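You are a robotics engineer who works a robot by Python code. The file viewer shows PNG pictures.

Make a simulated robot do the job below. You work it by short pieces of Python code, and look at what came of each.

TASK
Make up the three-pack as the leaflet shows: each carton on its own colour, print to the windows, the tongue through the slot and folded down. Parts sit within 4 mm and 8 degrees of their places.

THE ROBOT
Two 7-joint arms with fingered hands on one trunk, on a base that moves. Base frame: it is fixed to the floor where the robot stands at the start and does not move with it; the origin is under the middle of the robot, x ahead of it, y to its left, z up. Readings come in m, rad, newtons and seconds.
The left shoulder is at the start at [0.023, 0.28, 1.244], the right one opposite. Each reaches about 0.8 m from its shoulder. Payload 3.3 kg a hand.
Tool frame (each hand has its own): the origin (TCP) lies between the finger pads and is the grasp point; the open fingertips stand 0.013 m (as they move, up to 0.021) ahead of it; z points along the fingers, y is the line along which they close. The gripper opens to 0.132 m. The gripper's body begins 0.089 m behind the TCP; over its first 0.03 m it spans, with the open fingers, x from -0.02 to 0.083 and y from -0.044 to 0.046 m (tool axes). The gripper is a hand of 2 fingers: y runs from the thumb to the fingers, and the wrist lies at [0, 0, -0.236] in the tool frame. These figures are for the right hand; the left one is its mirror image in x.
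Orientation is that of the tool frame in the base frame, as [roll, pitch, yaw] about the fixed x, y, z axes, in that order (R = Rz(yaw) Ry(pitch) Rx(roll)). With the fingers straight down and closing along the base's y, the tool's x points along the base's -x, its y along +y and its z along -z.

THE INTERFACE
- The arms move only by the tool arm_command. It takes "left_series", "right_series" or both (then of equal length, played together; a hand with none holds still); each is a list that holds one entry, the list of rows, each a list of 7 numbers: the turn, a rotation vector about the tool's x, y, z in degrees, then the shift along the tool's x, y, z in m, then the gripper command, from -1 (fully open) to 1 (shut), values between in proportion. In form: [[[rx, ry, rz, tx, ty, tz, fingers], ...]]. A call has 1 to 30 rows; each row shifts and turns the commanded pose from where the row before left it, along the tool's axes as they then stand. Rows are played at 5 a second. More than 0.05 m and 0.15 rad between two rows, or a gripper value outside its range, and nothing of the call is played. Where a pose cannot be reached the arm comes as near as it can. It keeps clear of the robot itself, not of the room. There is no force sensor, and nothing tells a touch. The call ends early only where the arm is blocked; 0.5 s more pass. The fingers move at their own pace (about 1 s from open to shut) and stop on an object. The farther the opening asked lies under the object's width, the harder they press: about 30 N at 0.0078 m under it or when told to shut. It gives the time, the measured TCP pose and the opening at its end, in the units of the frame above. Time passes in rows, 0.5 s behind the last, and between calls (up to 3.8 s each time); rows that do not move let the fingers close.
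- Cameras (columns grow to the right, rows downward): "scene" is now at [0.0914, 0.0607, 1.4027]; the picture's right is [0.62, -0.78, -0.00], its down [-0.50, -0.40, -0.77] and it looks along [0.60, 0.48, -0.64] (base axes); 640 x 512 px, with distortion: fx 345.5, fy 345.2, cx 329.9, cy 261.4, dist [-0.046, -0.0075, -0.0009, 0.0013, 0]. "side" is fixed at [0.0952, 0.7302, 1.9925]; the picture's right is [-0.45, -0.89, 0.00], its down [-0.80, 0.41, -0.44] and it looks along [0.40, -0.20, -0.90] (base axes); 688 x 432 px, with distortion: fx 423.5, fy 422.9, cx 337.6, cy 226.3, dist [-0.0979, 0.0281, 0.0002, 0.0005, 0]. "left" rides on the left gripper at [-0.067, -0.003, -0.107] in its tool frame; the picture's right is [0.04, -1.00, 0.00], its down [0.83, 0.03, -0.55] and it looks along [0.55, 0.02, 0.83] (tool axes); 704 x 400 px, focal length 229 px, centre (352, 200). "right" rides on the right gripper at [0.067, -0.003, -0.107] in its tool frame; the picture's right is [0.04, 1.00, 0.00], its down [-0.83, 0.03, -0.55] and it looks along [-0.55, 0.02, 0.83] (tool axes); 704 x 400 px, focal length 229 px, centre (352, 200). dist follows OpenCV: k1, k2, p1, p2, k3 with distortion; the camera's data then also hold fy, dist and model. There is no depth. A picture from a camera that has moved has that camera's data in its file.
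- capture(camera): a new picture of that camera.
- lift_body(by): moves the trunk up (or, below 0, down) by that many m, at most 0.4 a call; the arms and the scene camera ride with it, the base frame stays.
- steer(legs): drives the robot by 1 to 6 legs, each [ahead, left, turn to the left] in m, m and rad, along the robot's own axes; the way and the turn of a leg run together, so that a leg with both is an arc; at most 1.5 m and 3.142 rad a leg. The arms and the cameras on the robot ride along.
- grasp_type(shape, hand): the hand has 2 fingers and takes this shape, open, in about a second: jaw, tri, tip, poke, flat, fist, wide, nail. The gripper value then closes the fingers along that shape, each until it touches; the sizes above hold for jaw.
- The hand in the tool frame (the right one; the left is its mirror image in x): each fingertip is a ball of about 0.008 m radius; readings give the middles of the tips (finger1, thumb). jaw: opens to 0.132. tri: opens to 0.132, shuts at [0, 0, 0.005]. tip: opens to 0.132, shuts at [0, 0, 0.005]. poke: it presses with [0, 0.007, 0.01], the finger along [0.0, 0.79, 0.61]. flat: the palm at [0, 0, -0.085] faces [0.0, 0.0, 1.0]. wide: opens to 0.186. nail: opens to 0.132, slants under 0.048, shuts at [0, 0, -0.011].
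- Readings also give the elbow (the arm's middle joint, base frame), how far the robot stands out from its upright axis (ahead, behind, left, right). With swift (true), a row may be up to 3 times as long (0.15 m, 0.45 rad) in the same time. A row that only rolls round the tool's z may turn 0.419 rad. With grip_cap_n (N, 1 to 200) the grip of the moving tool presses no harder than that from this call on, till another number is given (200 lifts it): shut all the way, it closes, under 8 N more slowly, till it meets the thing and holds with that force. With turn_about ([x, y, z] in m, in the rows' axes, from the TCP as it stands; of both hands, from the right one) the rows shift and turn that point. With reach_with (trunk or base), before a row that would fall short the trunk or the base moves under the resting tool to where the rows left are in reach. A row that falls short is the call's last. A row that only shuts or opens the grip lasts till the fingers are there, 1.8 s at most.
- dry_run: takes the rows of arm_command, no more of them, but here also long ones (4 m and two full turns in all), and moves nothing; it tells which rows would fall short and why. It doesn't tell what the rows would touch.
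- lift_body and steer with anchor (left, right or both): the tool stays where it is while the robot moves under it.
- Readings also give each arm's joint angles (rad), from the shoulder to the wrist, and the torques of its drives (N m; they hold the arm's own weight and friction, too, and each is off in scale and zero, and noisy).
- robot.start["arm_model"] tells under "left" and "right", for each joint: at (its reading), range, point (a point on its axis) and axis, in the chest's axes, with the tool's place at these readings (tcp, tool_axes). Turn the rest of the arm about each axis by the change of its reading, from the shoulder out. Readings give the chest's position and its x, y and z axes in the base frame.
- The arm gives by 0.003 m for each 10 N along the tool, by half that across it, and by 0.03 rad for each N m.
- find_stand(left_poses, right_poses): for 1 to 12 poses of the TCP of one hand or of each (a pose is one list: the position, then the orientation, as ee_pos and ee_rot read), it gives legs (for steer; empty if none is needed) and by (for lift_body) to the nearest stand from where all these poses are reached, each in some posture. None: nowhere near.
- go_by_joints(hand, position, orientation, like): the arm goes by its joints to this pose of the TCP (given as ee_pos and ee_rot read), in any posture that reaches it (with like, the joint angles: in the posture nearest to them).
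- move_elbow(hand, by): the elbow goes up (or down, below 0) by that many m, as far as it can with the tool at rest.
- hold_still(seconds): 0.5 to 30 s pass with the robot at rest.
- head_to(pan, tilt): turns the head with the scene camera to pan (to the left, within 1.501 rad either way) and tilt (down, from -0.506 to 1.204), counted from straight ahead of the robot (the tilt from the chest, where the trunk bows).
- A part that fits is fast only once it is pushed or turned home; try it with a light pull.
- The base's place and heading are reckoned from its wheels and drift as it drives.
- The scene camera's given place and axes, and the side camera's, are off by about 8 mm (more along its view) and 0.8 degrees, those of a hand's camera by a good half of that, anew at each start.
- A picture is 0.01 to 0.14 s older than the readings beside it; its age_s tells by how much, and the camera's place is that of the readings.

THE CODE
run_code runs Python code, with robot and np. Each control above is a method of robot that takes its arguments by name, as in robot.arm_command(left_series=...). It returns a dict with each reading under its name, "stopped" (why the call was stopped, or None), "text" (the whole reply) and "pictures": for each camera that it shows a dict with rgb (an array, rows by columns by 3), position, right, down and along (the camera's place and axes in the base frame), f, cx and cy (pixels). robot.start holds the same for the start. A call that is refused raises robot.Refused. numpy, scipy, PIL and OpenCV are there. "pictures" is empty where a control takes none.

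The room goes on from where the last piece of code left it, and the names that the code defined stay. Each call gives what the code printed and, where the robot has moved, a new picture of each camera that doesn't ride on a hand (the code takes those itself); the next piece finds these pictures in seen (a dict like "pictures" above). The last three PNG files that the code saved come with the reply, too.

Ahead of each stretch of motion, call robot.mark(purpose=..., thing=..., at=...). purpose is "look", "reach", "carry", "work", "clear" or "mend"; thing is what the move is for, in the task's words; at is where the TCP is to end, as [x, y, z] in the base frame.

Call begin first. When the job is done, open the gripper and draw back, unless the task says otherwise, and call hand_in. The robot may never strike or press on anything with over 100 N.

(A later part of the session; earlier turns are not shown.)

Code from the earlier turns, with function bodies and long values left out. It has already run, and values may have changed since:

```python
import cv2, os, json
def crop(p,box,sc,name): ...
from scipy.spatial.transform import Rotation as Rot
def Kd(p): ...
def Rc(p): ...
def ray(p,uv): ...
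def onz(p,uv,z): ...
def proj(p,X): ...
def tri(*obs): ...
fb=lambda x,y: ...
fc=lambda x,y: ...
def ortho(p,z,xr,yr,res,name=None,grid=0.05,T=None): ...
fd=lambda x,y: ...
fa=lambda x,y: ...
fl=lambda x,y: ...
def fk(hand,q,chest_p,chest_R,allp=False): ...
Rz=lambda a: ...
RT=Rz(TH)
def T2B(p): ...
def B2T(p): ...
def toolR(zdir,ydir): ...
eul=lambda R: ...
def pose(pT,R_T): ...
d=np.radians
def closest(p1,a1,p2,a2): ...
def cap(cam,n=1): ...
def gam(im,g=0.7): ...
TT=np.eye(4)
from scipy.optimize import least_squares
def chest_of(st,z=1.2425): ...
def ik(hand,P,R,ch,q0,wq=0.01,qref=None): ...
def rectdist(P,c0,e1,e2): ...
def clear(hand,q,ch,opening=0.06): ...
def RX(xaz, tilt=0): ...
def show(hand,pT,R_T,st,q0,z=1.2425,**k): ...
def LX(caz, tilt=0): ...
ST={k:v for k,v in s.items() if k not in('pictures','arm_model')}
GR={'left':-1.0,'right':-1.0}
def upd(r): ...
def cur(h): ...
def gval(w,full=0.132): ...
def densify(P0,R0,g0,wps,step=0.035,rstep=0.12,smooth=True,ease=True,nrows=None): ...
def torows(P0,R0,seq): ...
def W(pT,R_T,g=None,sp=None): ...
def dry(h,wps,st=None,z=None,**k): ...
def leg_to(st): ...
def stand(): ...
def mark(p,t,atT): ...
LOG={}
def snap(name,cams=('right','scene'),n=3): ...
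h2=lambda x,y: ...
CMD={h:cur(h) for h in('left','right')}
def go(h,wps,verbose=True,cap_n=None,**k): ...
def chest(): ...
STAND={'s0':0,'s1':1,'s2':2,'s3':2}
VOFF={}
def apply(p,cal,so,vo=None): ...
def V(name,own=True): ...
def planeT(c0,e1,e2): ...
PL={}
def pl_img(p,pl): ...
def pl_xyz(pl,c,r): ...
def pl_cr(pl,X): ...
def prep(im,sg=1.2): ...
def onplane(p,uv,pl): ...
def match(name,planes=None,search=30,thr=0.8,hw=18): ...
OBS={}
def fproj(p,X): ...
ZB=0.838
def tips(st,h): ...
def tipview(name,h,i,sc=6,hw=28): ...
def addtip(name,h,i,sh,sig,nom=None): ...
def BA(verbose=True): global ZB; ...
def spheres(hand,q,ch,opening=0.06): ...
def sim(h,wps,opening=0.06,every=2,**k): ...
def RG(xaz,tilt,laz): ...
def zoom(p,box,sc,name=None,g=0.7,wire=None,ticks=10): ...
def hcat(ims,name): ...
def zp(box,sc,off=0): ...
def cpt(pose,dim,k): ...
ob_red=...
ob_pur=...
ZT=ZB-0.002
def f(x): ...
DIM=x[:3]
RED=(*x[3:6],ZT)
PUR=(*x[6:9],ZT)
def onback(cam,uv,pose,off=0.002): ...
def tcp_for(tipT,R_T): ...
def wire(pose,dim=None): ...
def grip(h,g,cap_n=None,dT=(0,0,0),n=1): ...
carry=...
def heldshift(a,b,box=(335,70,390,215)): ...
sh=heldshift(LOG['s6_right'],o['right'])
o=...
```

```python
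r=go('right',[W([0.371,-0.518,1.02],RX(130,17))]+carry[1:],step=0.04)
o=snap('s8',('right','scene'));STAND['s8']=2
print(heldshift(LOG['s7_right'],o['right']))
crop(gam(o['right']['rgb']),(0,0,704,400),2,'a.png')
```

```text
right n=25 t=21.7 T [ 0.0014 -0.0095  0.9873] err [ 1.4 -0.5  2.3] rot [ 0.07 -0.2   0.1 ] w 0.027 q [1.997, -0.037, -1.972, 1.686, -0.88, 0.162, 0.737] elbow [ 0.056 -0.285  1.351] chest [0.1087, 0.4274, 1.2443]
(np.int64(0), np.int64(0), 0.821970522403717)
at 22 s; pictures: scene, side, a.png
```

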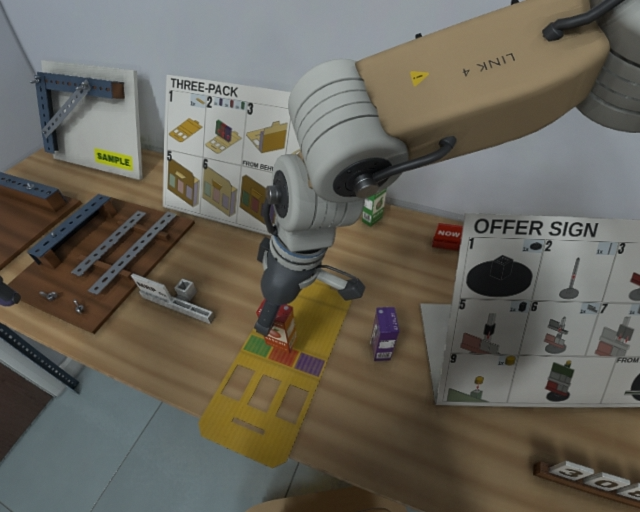

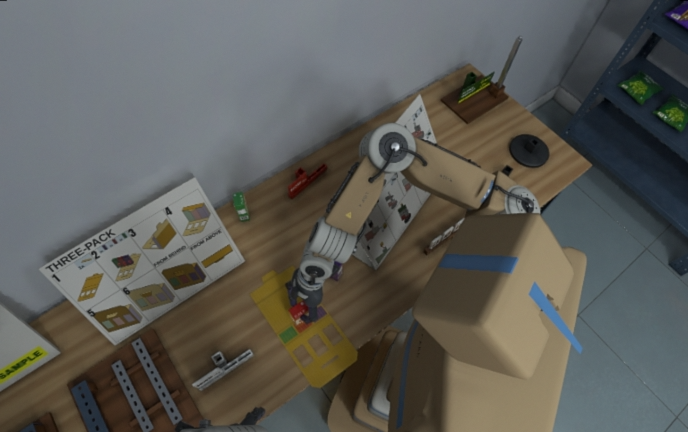

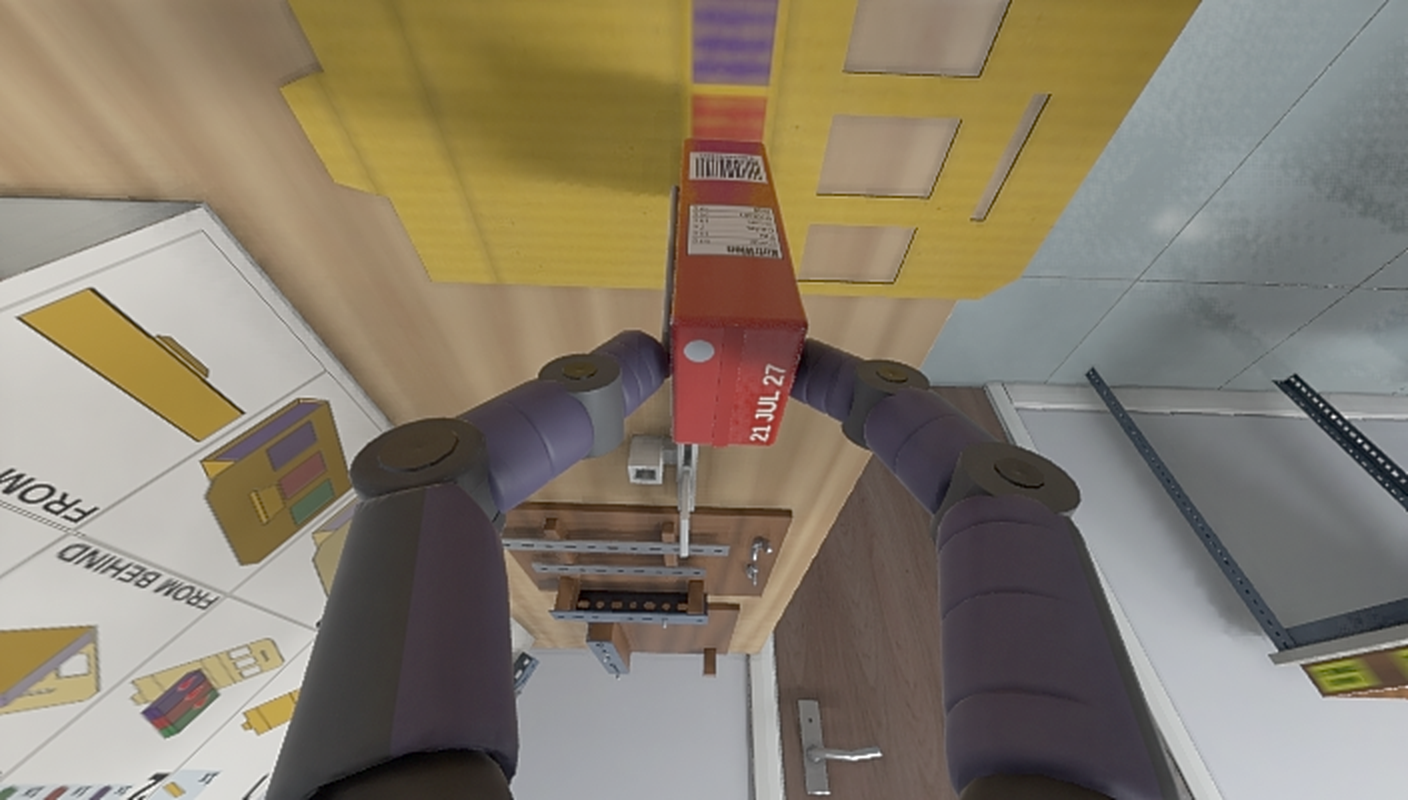

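```python
for nm in('s8_right','s8_scene'):
    OBS[nm]=match(nm,search=8,thr=0.82);print(nm,{n:sum(k[0]==n for k in OBS[nm]) for n in PL})
BA()
R8=V('s8_right');S8=V('s8_scene')
hcat([zoom(R8,(325,35,415,230),6),zoom(S8,(240,280,330,385),9)],'a.png')
a=ortho(R8,ZB,(-0.18,0.19),(-0.1,0.09),0.00035,None,0.01,TT)
b=ortho(V('s2_right'),ZB,(-0.18,0.19),(-0.1,0.09),0.00035,None,0.01,TT);hcat([a,b],'b.png')
zoom(R8,(120,0,280,150),7,'c.png',g=0.9)
```

```text
s8_right {'blank': 14, 'sign': 0, 'leaf': 10}
s8_scene {'blank': 26, 'sign': 27, 'leaf': 32}
scene [ 0.9 -8.3 -8.7] [0.08 0.09 0.11] sd [0.5 0.5 0.5]
side [-0.5  2.  -5.5] [ 0.63  0.26 -0.11] sd [1.8 1.5 1.4]
left [ 0.7 -3.6 -6.8] [-0.    0.06  0.46] sd [0.6 0.7 0.7]
right [-2.5  5.2  9.6] [ 0.39 -0.02 -0.11] sd [0.3 0.3 0.4]
{0: array([-1.94, -1.87,  0.37]), 1: array([ 0.1 , -0.48, -0.  ]), 2: array([0., 0., 0.])}
ZB 0.8535 +- 0.0008
{'s1_right': (75, 0.1), 's1_scene': (62, 0.06), 's1_left': (4, 0.1), 's2_right': (75, 0.09), 's2_left': (18, 0.12), 's3_right': (21, 0.04), 's3_scene': (105, 0.06), 's0_scene': (94, 0.07), 's0_left': (23, 0.12), 's0_right': (33, 0.04), 's0_side': (110, 0.06), 's8_right': (24, 0.11), 's8_scene': (85, 0.06)}
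tips rms 1.09
at 22 s; pictures: a.png, b.png, c.png
```

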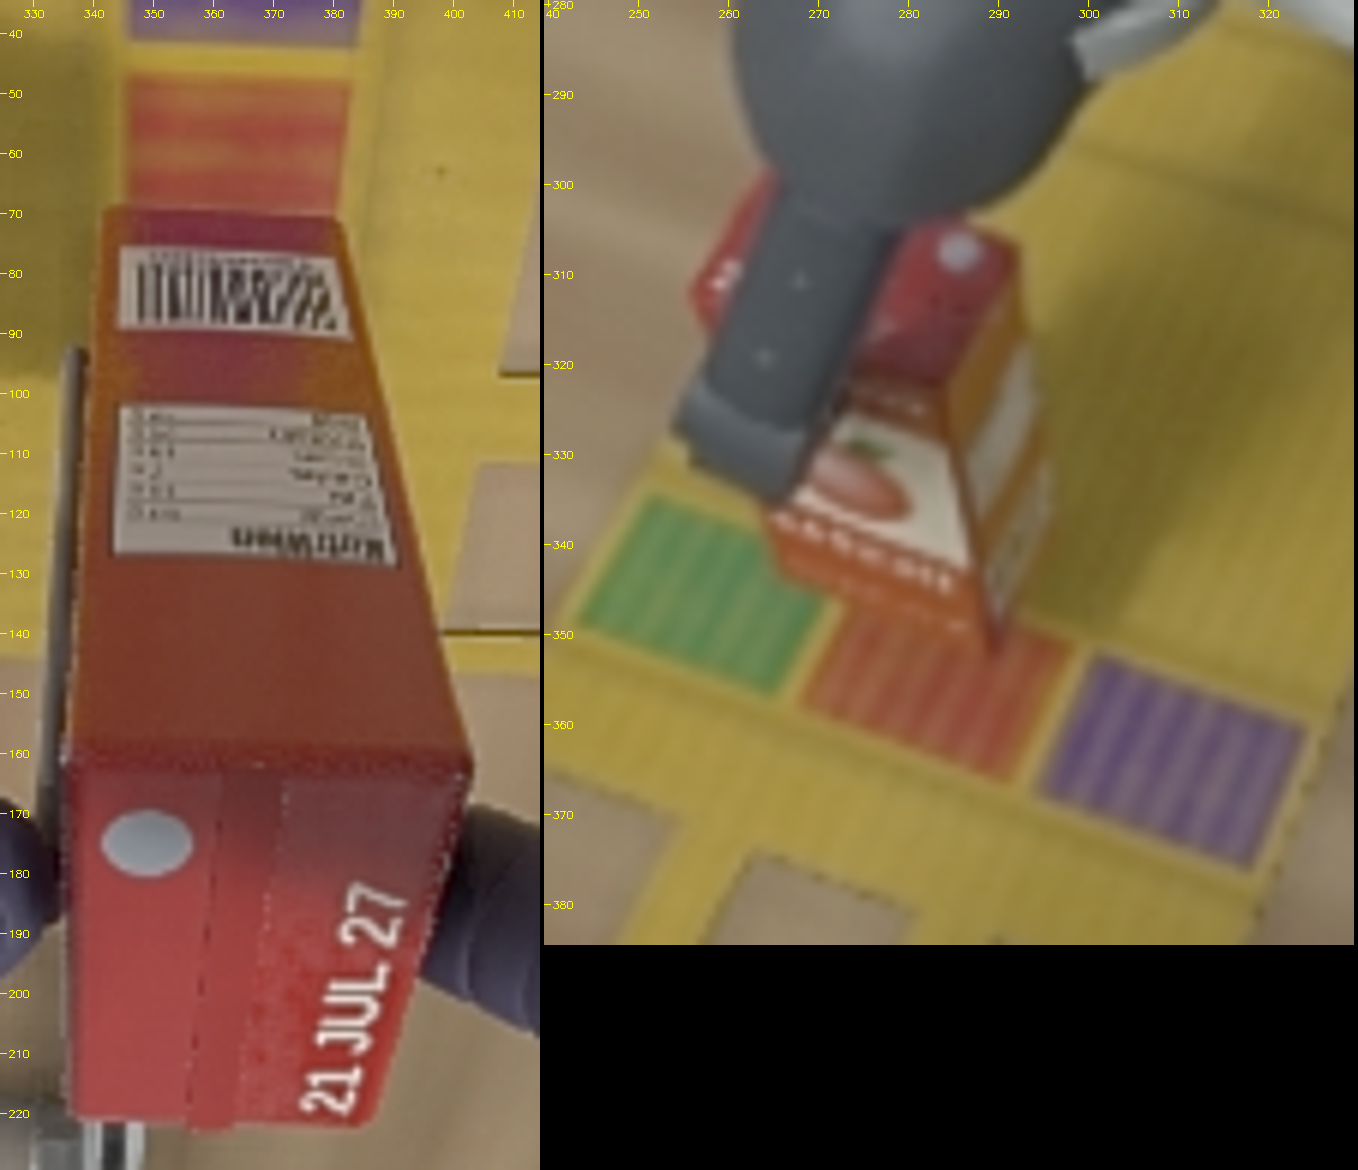

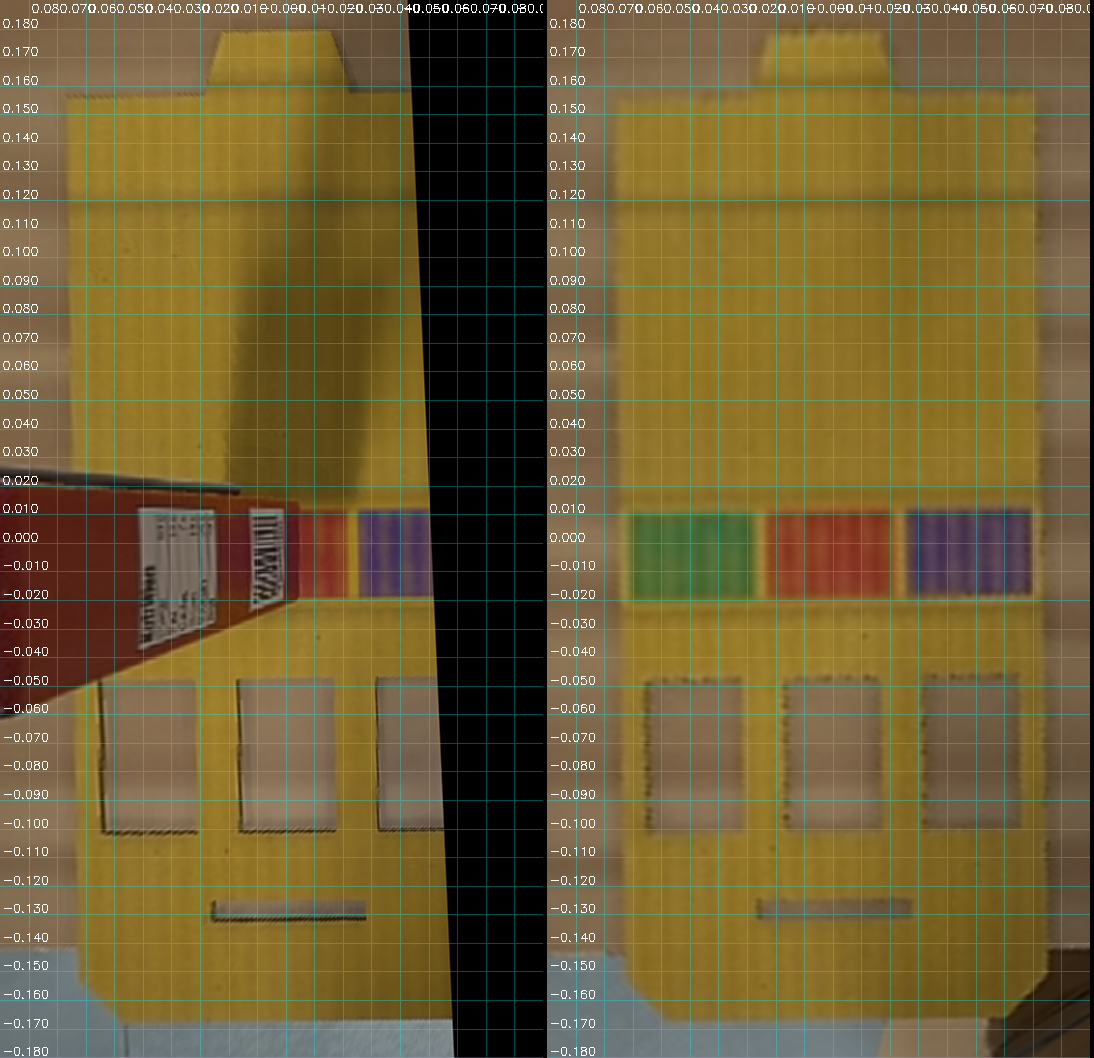

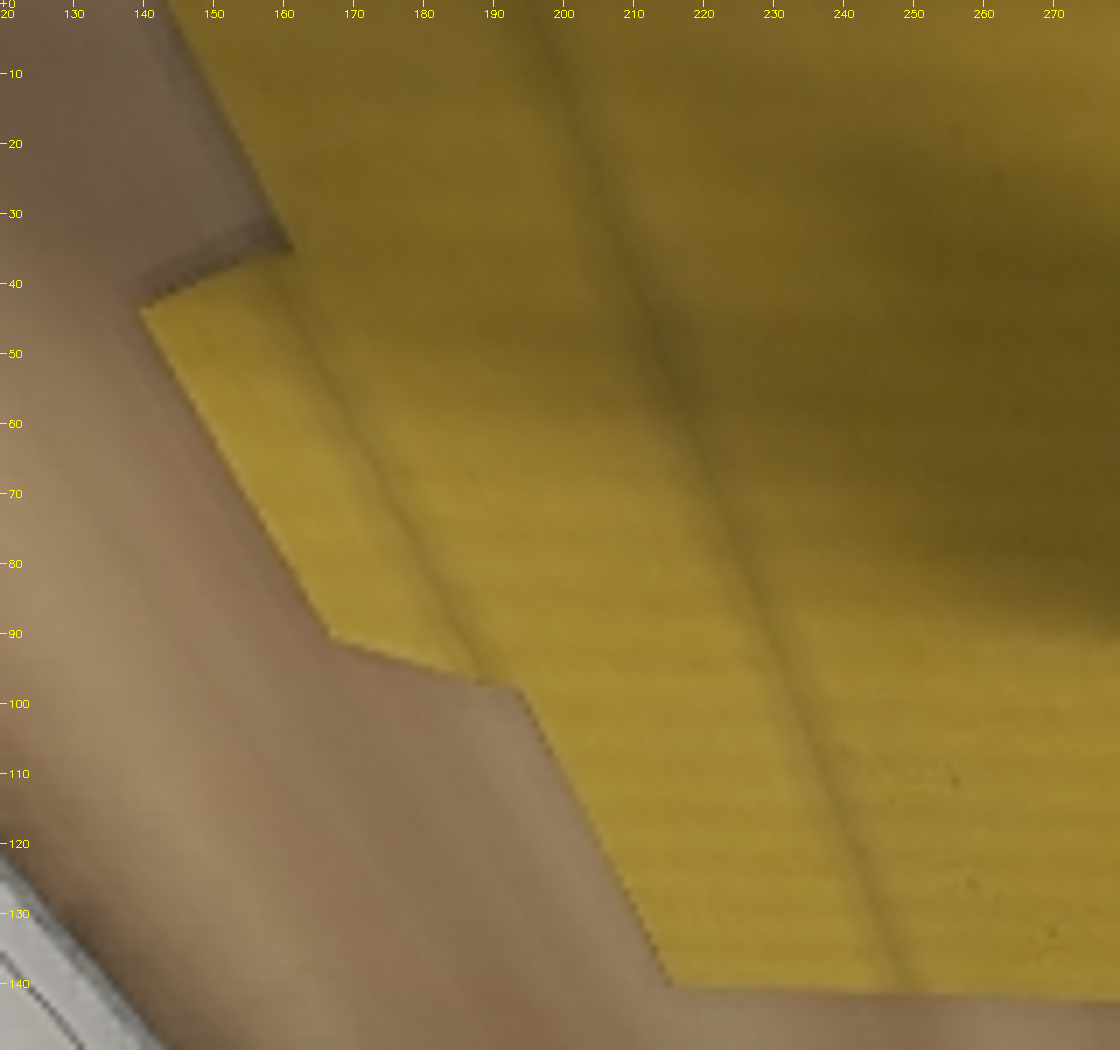

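```python
def fitheld(obs,x0):
    def X(x,k): return T2B(Rot.from_rotvec(x[3:]).as_matrix()@Rz(np.pi)@np.array([k[0]*DIM[0]/2,k[1]*DIM[1]/2,k[2]*DIM[2]])+x[:3])
    r=least_squares(lambda x:np.concatenate([proj(c,X(x,k))[0]-uv for c,k,uv in obs]),np.r_[x0,0,0,0],x_scale=0.01)
    print('bottom centre',r.x[:3].round(4),'rot deg',np.degrees(r.x[3:]).round(2),'res',r.fun.round(1));return r.x
za=zp((325,35),6);zb=zp((240,280),9,544)
oh=[(R8,k,za(*p)) for k,p in {(-1,1,1):(62,752),(1,1,1):(474,762),(-1,-1,1):(66,1120),(1,-1,1):(372,1126),(-1,1,0):(104,207),(1,1,0):(343,219)}.items()]
os_=[(S8,k,zb(*p)) for k,p in {(1,-1,1):(688,297),(-1,1,1):(1019,243),(1,1,1):(943,381),(1,1,0):(993,657),(1,-1,0):(773,573)}.items()]
fitheld(oh,[0,-0.009,0.89]);fitheld(os_,[0,-0.009,0.89]);xh=fitheld(oh+os_,[0,-0.009,0.89])
BY=d(0.7);PC=np.array([-0.0041,-0.0092])
def patch(i): return np.r_[PC+Rz(BY)[:2,:2]@[0,0.0485*i],ZB]
def placepose(h,xh,target):
    P,R=cur(h);P=B2T(P);R=RT.T@R
    M=Rz(BY)@Rot.from_rotvec(xh[3:]).as_matrix().T
    return target+M@(P-xh[:3]),M@R
pp,Rp=placepose('right',xh,patch(0));print(pp,np.degrees(Rot.from_matrix(Rp@RX(270,17).T).as_rotvec()))
```

```text
bottom centre [-0.0011 -0.0077  0.8962] rot deg [ 0.5  -1.3  -0.21] res [ 0.4 -0.4 -0.4  0.1  0.5  0.2 -0.4  0.3 -0.8 -0.   0.7 -0.1]
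bottom centre [ 0.0075 -0.0023  0.8793] rot deg [ 0.42 -0.47  0.5 ] res [ 0.2 -0.2 -0.1 -0.2 -0.1  0.3  0.1 -0.1 -0.1  0.1]
bottom centre [-0.0009 -0.0081  0.897 ] rot deg [ 0.67 -1.34 -0.19] res [-0.2 -0.7 -0.2 -0.2  0.2  0.7 -0.3  0.7 -1.2 -0.3  0.6 -0.4 -1.4 -0.2 -0.  -0.2 -0.6  1.1 -0.   0.8 -0.9  0.4]
[ 0.0004 -0.0095  0.9437] [-0.6045  1.1399  0.9905]
at 22 s; pictures: none, as the robot has not moved
```

```python
print(ST['right_fingertips'])
def errT(h): return (cur(h)[0]-CMD[h][0])@RT
mark('carry','red carton',pp)
e=errT('right')
r=go('right',[W(pp-e+[0,0,0.012],Rp,None,0.02),W(pp-e+[0,0,0.003],Rp,None,0.01)])
o=snap('s9',('right','scene'));STAND['s9']=2
tgt=lambda i:(*patch(i)[:2],np.pi+BY,ZB)
hcat([zoom(V('s9_right'),(315,20,425,130),7,wire=wire(tgt(0))[:4]),zoom(V('s9_scene'),(240,300,330,385),9,wire=wire(tgt(0)))],'a.png')
```

```text
[[-0.0002, 0.0235, 0.0045], [0.0001, -0.0214, 0.004]]
right n=4 t=22.8 T [ 0.0003 -0.0115  0.9462] err [ 1.4 -2.6  1.8] rot [ 0.1  -0.29  0.11] w 0.027 q [1.897, -0.054, -2.023, 1.642, -0.838, 0.11, 0.679] elbow [ 0.063 -0.277  1.323] chest [0.1087, 0.4274, 1.2443]
at 23 s; pictures: scene, side, a.png
```

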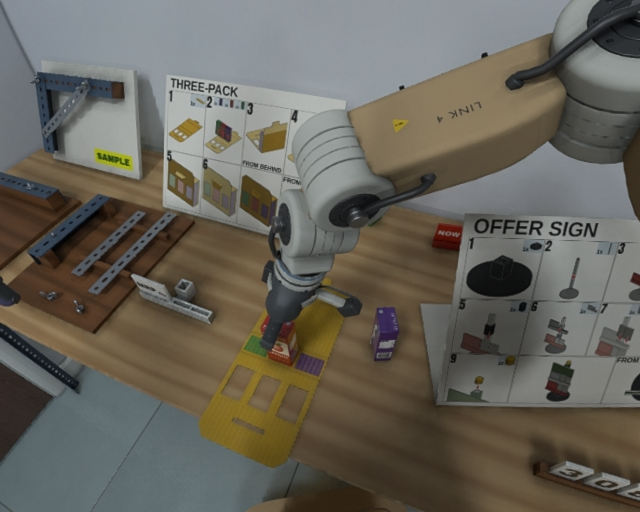

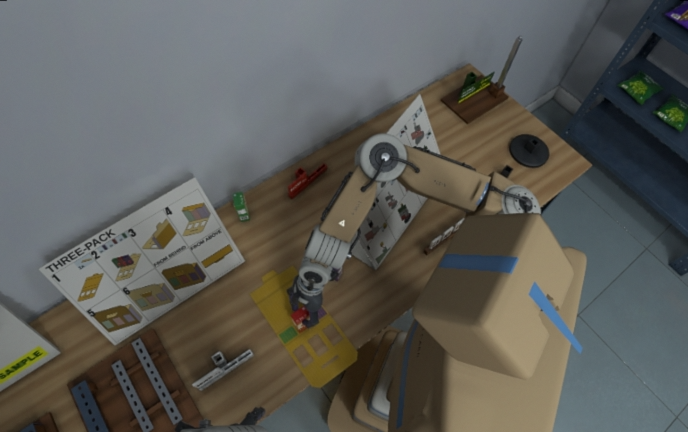

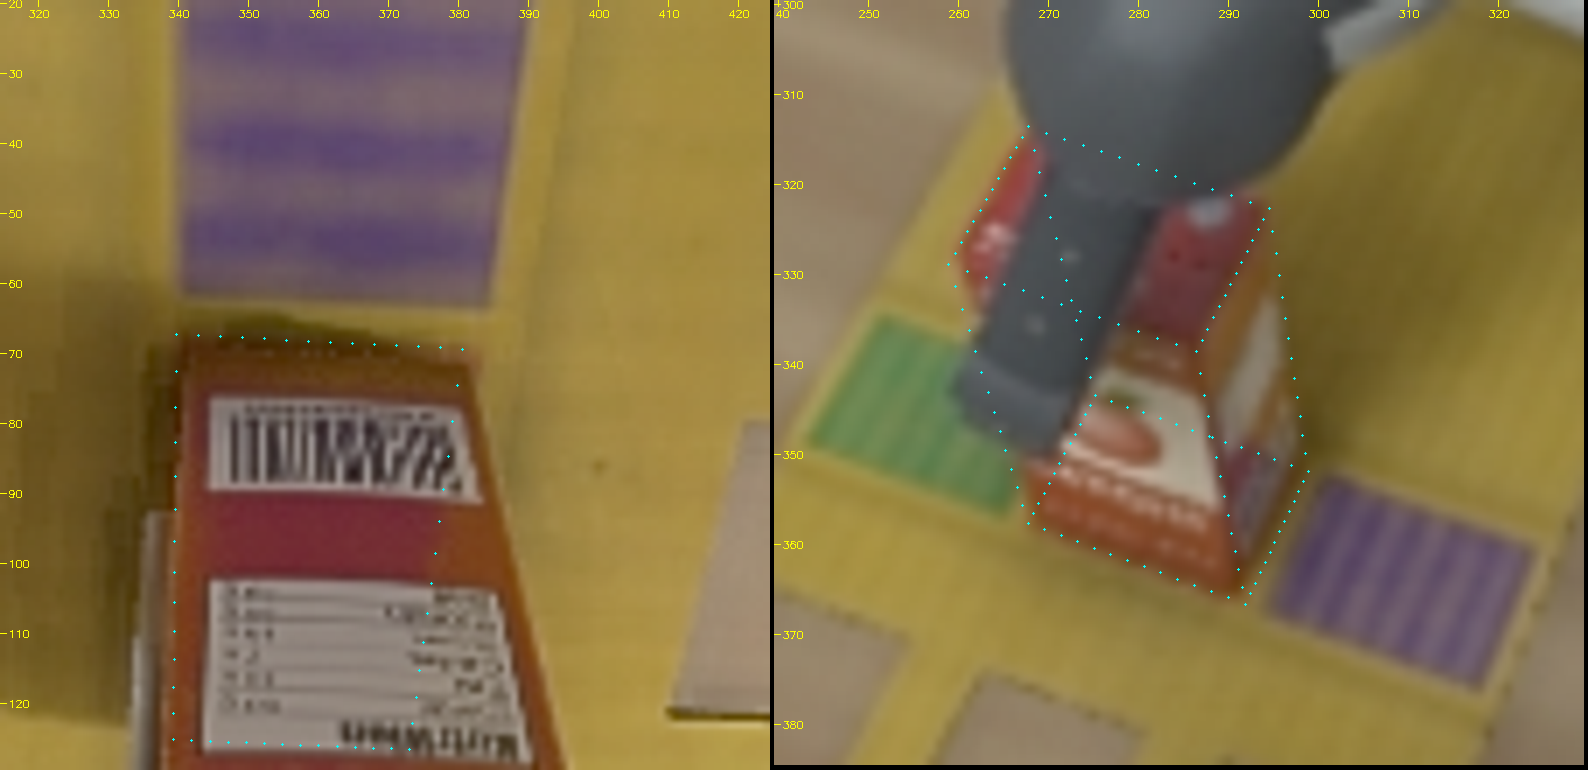

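```python
P,R=CMD['right']
r=go('right',[(P+RT@[0,0.0005,-0.0038],R,None,0.004)])
mark('clear','red carton',[0,-0.03,0.98])
r=grip('right',gval(0.05),n=2)
o=snap('s10',('right','scene'));STAND['s10']=2
hcat([zoom(V('s10_right'),(315,20,425,230),4,wire=wire(tgt(0))),zoom(V('s10_scene'),(240,300,330,385),9,wire=wire(tgt(0)))],'a.png')
Rg=RX(np.degrees(PUR[2])+90,0);pg=tcp_for([PUR[0],PUR[1],ZT+DIM[2]-0.010],Rg);print(pg)
wp=[W([0.0,-0.018,0.975],RX(272,15)),W([0.01,-0.05,0.992],RX(310,8)),W([0.035,-0.10,0.992],RX(360,2),gval(0.056)),W(pg+[-0.003,0.004,0.036],Rg)]
sim('right',wp,opening=0.056)
```

```text
right n=1 t=23.2 T [-0.     -0.0086  0.9455] err [ 1.  -0.2  4.9] rot [ 0.22 -0.4   0.02] w 0.0271 q [1.895, -0.056, -2.025, 1.641, -0.838, 0.106, 0.679] elbow [ 0.063 -0.277  1.323] chest [0.1086, 0.4273, 1.2444]
t 24.4 stop None w 0.0507 tips [[-0.0004, 0.0339, 0.0053], [0.0005, -0.0335, 0.0049]] T [-0.001  -0.0101  0.941 ]
[ 0.0683 -0.1608  0.9432]
0 [-0.001 -0.013  0.961] [ 1.93 -0.06 -2.01  1.63 -0.86  0.16  0.68] 0.000 0.000 {'sign': (0.138, 22), 'leaf': (0.229, 24), 'wall': (0.342, 5)}
2 [ 0.002 -0.027  0.983] [ 2.01 -0.04 -2.01  1.64 -0.87  0.27  0.51] 0.000 0.000 {'sign': (0.127, 22), 'leaf': (0.239, 24), 'wall': (0.345, 5)}
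4 [ 0.005 -0.038  0.99 ] [ 2.05 -0.05 -2.05  1.61 -0.85  0.39  0.27] 0.000 0.000 {'sign': (0.117, 22), 'leaf': (0.242, 24), 'wall': (0.349, 5)}
6 [ 0.009 -0.048  0.992] [ 2.08 -0.07 -2.11  1.58 -0.82  0.49  0.03] 0.000 0.000 {'sign': (0.111, 23), 'leaf': (0.244, 24), 'wall': (0.356, 5)}
8 [ 0.014 -0.06   0.992] [ 2.12 -0.08 -2.16  1.59 -0.79  0.54 -0.19] 0.000 0.000 {'sign': (0.105, 23), 'leaf': (0.246, 24), 'wall': (0.36, 22)}
10 [ 0.02  -0.071  0.992] [ 2.15 -0.09 -2.22  1.61 -0.75  0.57 -0.41] 0.000 0.000 {'sign': (0.104, 23), 'leaf': (0.249, 24), 'wall': (0.348, 22)}
12 [ 0.027 -0.085  0.992] [ 2.19 -0.1  -2.27  1.64 -0.71  0.58 -0.63] 0.000 0.000 {'sign': (0.103, 23), 'leaf': (0.252, 24), 'wall': (0.339, 22)}
14 [ 0.036 -0.102  0.992] [ 2.23 -0.09 -2.32  1.7  -0.67  0.57 -0.85] 0.000 0.000 {'sign': (0.089, 31), 'leaf': (0.254, 22), 'wall': (0.332, 23)}
16 [ 0.051 -0.13   0.986] [ 2.27 -0.04 -2.39  1.8  -0.61  0.51 -1.09] 0.000 0.000 {'sign': (0.053, 31), 'leaf': (0.251, 22), 'wall': (0.32, 23)}
18 [ 0.065 -0.157  0.979] [ 2.29  0.02 -2.46  1.88 -0.57  0.45 -1.29] 0.000 0.000 {'sign': (0.022, 31), 'leaf': (0.251, 22), 'wall': (0.311, 23)}
every row is in reach
at 24 s; pictures: scene, side, a.png
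```

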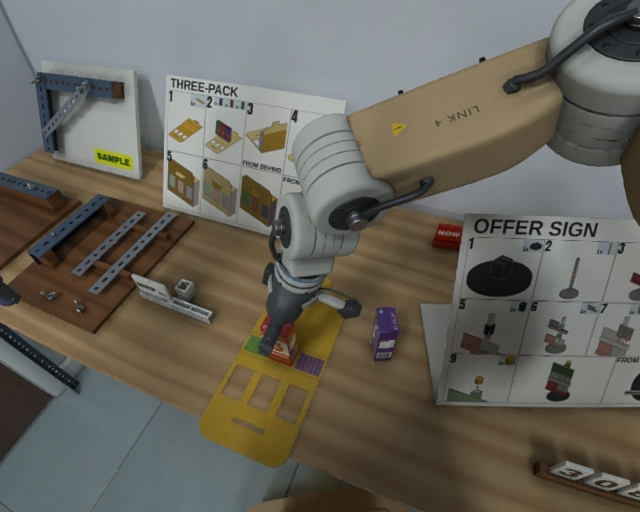

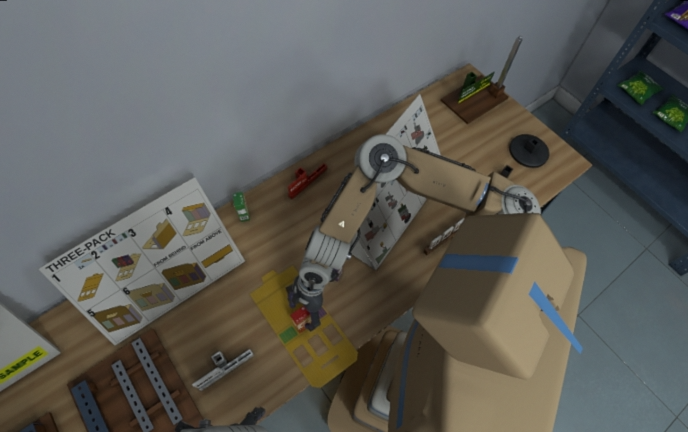

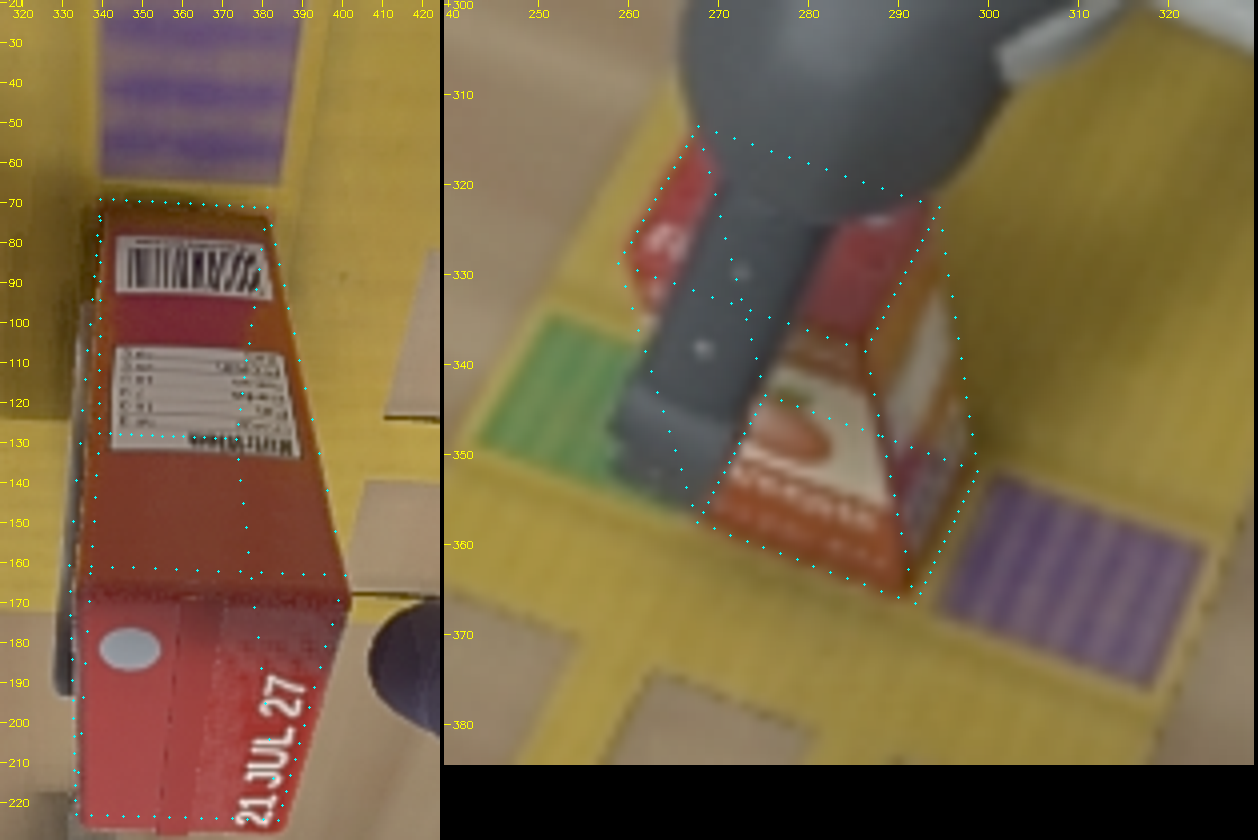

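```python
mark('reach','purple carton',pg)
wp=[W([-0.001,-0.016,0.972],RX(271,16),None,0.025),W([0.01,-0.05,0.992],RX(310,8)),W([0.035,-0.10,0.99],RX(360,2),gval(0.054)),W(pg+[-0.002,0.003,0.030],Rg)]
r=go('right',wp,rstep=0.135)
o=snap('s11',('right','scene'));STAND['s11']=2
crop(gam(o['right']['rgb']),(0,0,704,400),2,'b.png')
hcat([zoom(V('s11_right'),(300,0,430,190),5,wire=wire(PUR)),zoom(V('s11_scene'),(240,300,330,385),9,wire=wire(tgt(0)))],'a.png')
```

```text
right n=18 t=28.6 T [ 0.0664 -0.1599  0.9744] err [ 0.1 -2.1  1.2] rot [0.09 0.17 0.23] w 0.0529 q [2.169, 0.148, -2.258, 1.883, -0.845, 0.384, -1.381] elbow [ 0.069 -0.345  1.389] chest [0.1086, 0.4272, 1.2426]
at 29 s; pictures: scene, side, b.png, a.png
```

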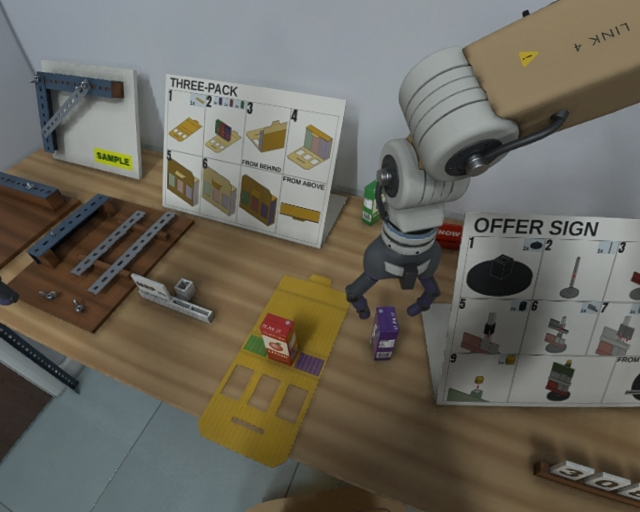

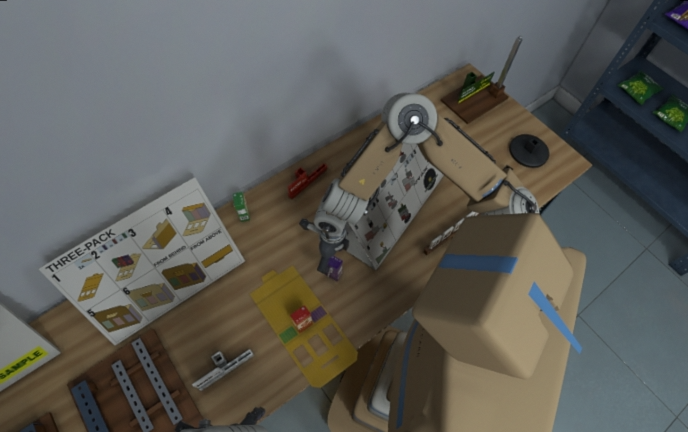

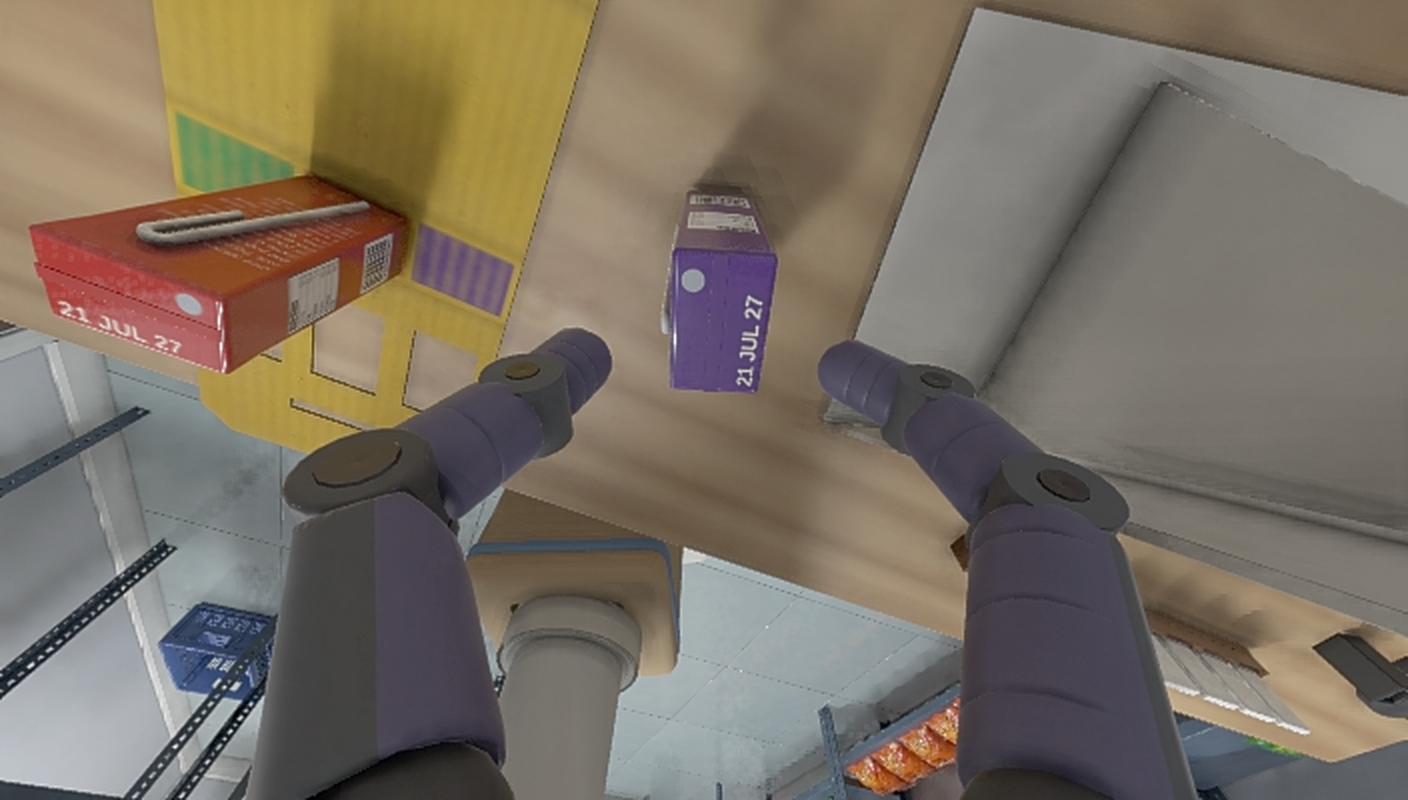

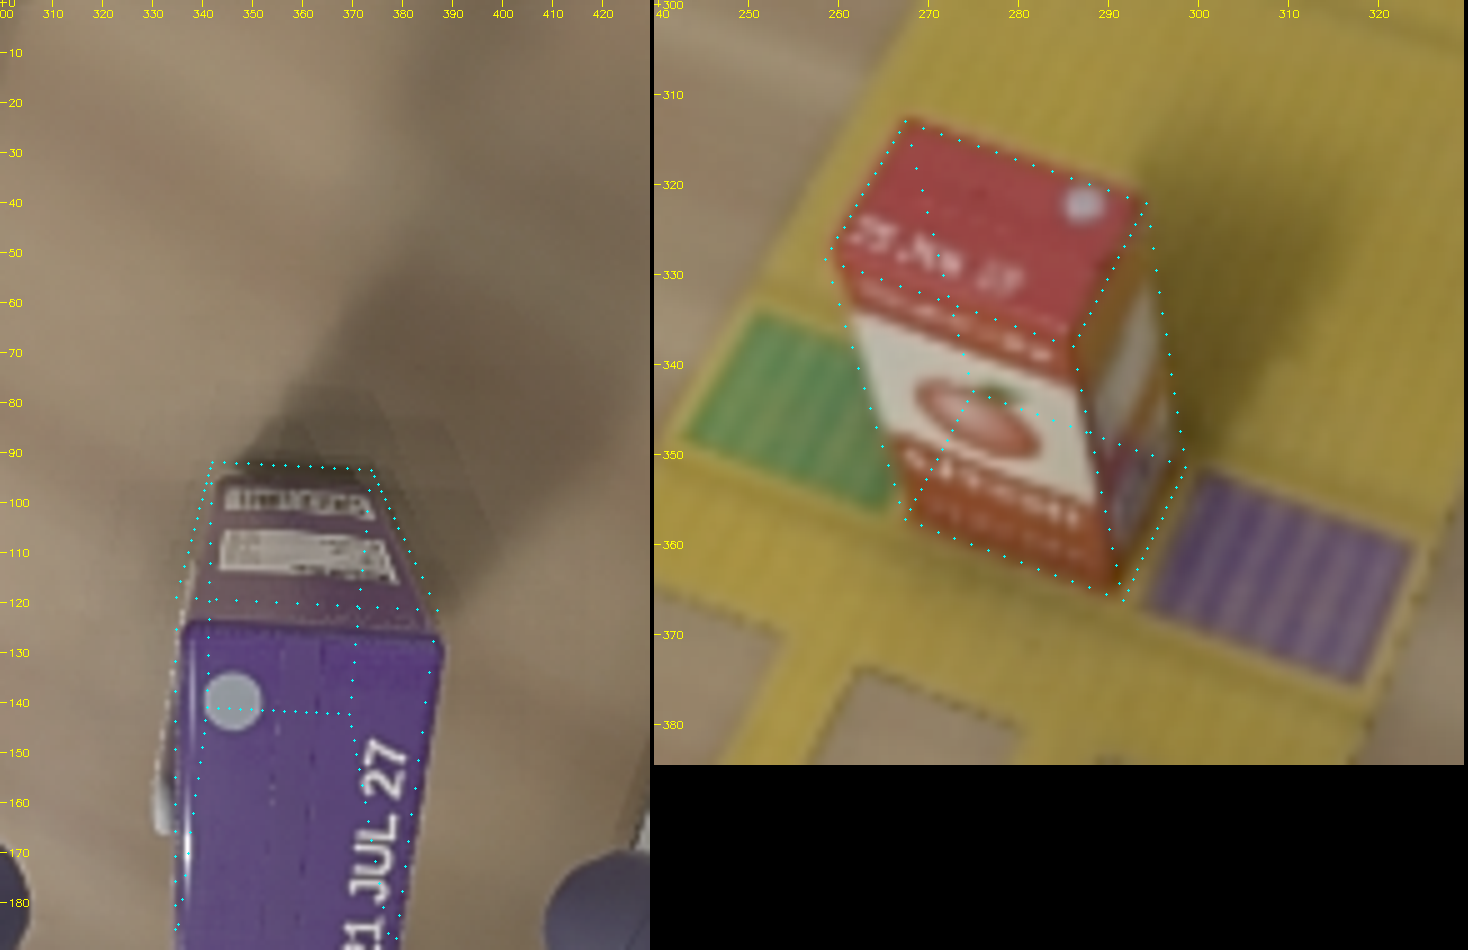

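```python
for nm in('s9_right','s10_right','s11_right','s11_scene'):
    OBS[nm]=match(nm,search=8,thr=0.85);print(nm,{n:sum(k[0]==n for k in OBS[nm]) for n in PL})
BA()
print({k:np.r_[v[:3]*1000,np.degrees(v[3:])].round(2).tolist() for k,v in VOFF.items() if 'right' in k})
R11=V('s11_right')
hcat([zoom(R11,(320,80,400,205),7),zoom(R11,(5,75,215,195),4,wire=wire(tgt(0)))],'a.png')
```

```text
s9_right {'blank': 13, 'sign': 0, 'leaf': 4}
s10_right {'blank': 11, 'sign': 0, 'leaf': 3}
s11_right {'blank': 5, 'sign': 0, 'leaf': 0}
s11_scene {'blank': 28, 'sign': 27, 'leaf': 45}
scene [ 1.1 -8.3 -8.7] [0.07 0.08 0.11] sd [0.4 0.5 0.5]
side [ 0.2  1.8 -4.9] [ 0.62  0.25 -0.11] sd [1.8 1.5 1.2]
left [ 0.8 -3.5 -6.8] [-0.04  0.07  0.47] sd [0.6 0.7 0.7]
right [-2.7  5.2  9.5] [ 0.39 -0.   -0.12] sd [0.2 0.3 0.4]
{0: array([-1.88, -1.62,  0.38]), 1: array([ 0.11, -0.56, -0.01]), 2: array([0., 0., 0.])}
ZB 0.8540 +- 0.0006
{'s1_right': (75, 0.11), 's1_scene': (62, 0.06), 's1_left': (4, 0.11), 's2_right': (75, 0.1), 's2_left': (18, 0.14), 's3_right': (21, 0.04), 's3_scene': (105, 0.05), 's0_scene': (94, 0.08), 's0_left': (23, 0.1), 's0_right': (33, 0.05), 's0_side': (110, 0.07), 's8_right': (24, 0.12), 's8_scene': (85, 0.06), 's9_right': (17, 0.19), 's10_right': (14, 0.11), 's11_right': (5, 0.32), 's11_scene': (100, 0.07)}
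tips rms 1.09
{'s1_right': [0.33, 0.45, 0.13, 0.05, 0.01, -0.01], 's2_right': [0.25, 0.25, -0.34, -0.04, -0.0, 0.07], 's3_right': [-0.42, -0.46, 0.28, 0.04, 0.06, -0.04], 's0_right': [0.39, -0.17, 0.62, -0.01, -0.04, -0.0], 's8_right': [0.27, 0.48, -0.53, 0.01, 0.03, 0.06], 's9_right': [-0.67, -0.06, 0.6, 0.04, -0.04, 0.0], 's10_right': [0.01, -0.13, -0.26, -0.04, -0.06, -0.03], 's11_right': [-0.19, -0.1, 0.19, -0.02, 0.05, -0.05]}
at 29 s; pictures: a.png
```

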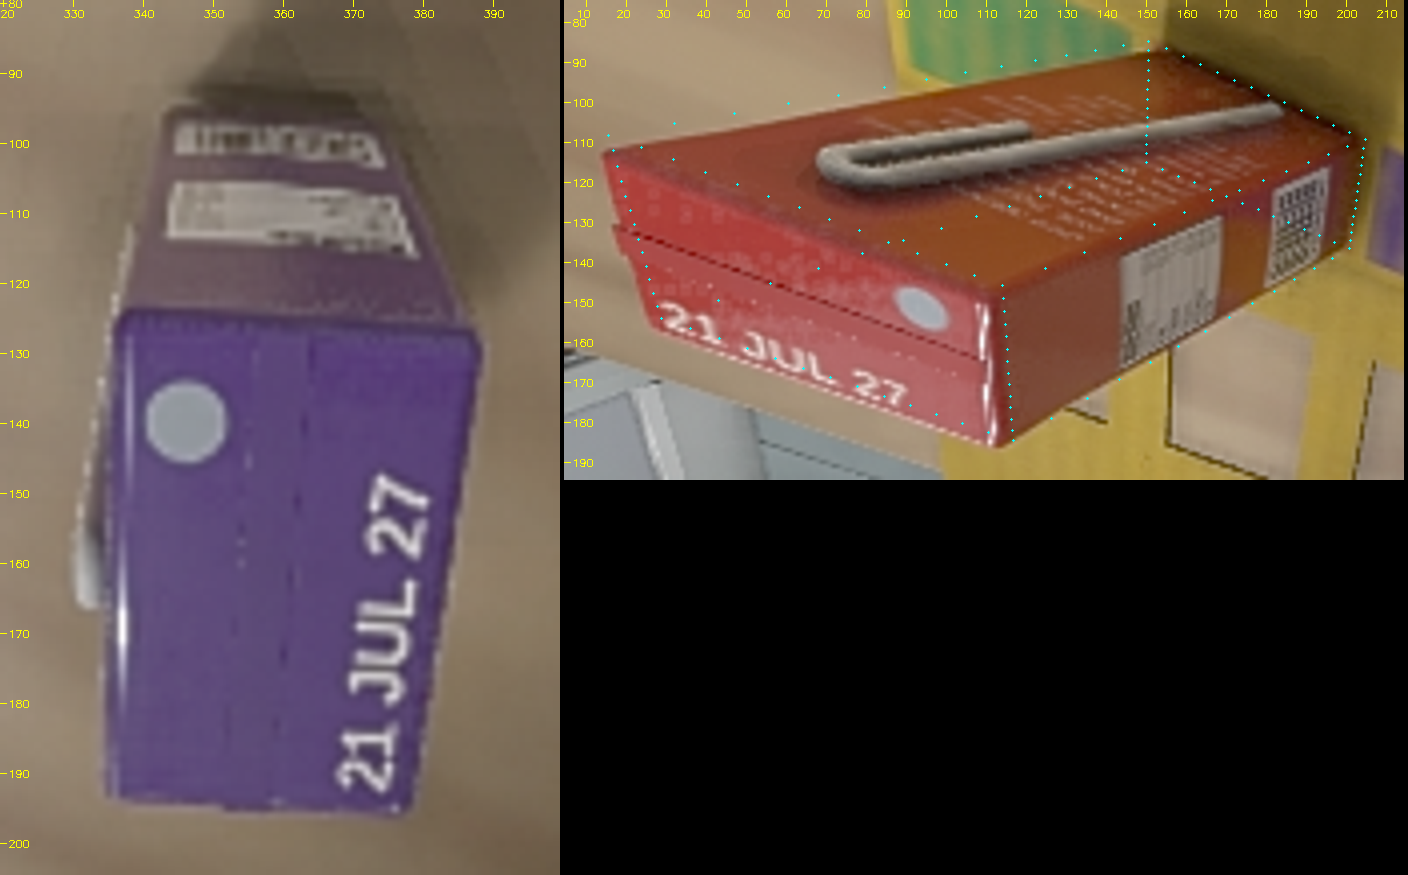

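```python
ZT=ZB-0.0013
za=zp((320,80),7);zb=zp((5,75),4,564);zc=zp((240,300),9,654);zd=zp((315,20),4)
S11=V('s11_scene');R10=V('s10_right');R2v=V('s2_right');R4=V('s4_right')
ob_pur=[(R2v,k,uv) for _,k,uv in ob_pur[:7]]+[(R11,k,za(*p)) for k,p in {(-1,1,1):(113,308),(1,1,1):(487,326),(-1,-1,1):(104,801),(1,-1,1):(412,817),(-1,1,0):(167,103),(1,1,0):(385,112)}.items()]
ob_rp=[(R11,k,zb(*p)) for k,p in {(-1,-1,1):(599,150),(-1,1,1):(993,287),(1,1,1):(1003,448),(1,-1,1):(648,326),(-1,-1,0):(1167,47),(-1,1,0):(1360,140),(1,1,0):(1347,250)}.items()]
ob_rp+=[(S11,k,zc(*p)) for k,p in {(-1,-1,1):(908,114),(-1,1,1):(1143,194),(1,-1,1):(828,252),(1,1,0):(1120,596),(1,-1,0):(903,518)}.items()]
ob_rp+=[(R10,k,zd(*p)) for k,p in {(-1,1,1):(77,585),(1,1,1):(352,591),(-1,-1,1):(81,828),(1,-1,1):(284,832)}.items()]
ob_red=[(R4,k,uv) for _,k,uv in ob_red]
def f(x):
    r=[]
    for ob,p,z0 in((ob_red,x[3:6],ZT),(ob_pur,x[6:9],ZT),(ob_rp,x[9:12],ZB)):
        for cam,k,uv in ob: r+=list(proj(cam,cpt((*p,z0),x[:3],k))[0]-uv)
    return r
r=least_squares(f,[.028,.044,.096,.379,-.526,d(43),.068,-.16,d(-66),-0.004,-0.009,np.pi],x_scale=0.01);x=r.x
print(x[:3],'\npur',x[6:8],np.degrees(x[8]),'\nred placed',x[9:11],np.degrees(x[11]),'patch',patch(0),'\n',np.round(r.fun,1))
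DIM=x[:3];PUR=(*x[6:9],ZT);REDP=(*x[9:12],ZB)
```

```text
[0.0284 0.0443 0.0986] 
pur [ 0.0672 -0.1614] -65.73957066150291 
red placed [-0.0044 -0.0099] 180.6825033635153 patch [-0.0041 -0.0092  0.854 ] 
 [-0.4  0.4  0.1  1.2  0.4  0.5 -0.3  0.  -0.3 -1.2  0.6 -1.1 -0.7 -0.2 -1.7  1.4 -0.6 -0.4 -1.1  0.1 -0.2 -0.7  0.2 -0.1 -0.2  0.2  0.2  0.1 -1.   0.7  0.1
 -0.7 -0.2 -0.7 -0.7 -0.3 -0.4  0.4  0.1 -1.1 -0.7  1.7 -0.4 -0.   1.2  0.5 -3.2 -0.5  1.2  0.2  0.5 -0.4 -0.4  0.3 -0.2  0.4 -0.3  0.2  0.   0.4  0.4  0.3
 -0.4 -0.6 -0.   0.4 -0.3 -0.6 -0.1 -0.2]
at 29 s; pictures: none, as the robot has not moved
```

```python
Rg=RX(np.degrees(PUR[2])+90,0);pg=tcp_for([PUR[0],PUR[1],ZT+DIM[2]-0.0095],Rg)+0.001*-Rg[:,1];print(pg)
mark('reach','purple carton',pg)
r=go('right',[W(pg+[0,0.001,-0.001],Rg,gval(0.046),0.014)])
r=grip('right',1.0,15,n=3)
o=snap('s12',('right',),2);STAND['s12']=2;zg=B2T(cur('right')[0])[2]
zoom(V('s12_right'),(280,80,440,260),5,'a.png',wire=wire(PUR))
```

```text
[ 0.0668 -0.1605  0.9468]
right n=3 t=29.7 T [ 0.0665 -0.1612  0.9483] err [-0.3 -1.7  2.5] rot [0.03 0.01 0.2 ] w 0.0463 q [2.056, 0.166, -2.215, 1.859, -0.915, 0.295, -1.401] elbow [ 0.083 -0.342  1.361] chest [0.1092, 0.4266, 1.2441]
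t 31.2 stop None w 0.0292 tips [[0.0001, 0.0212, 0.0054], [-0.0001, -0.0228, 0.004]] T [ 0.0666 -0.1609  0.9479]
at 31 s; pictures: scene, side, a.png
```

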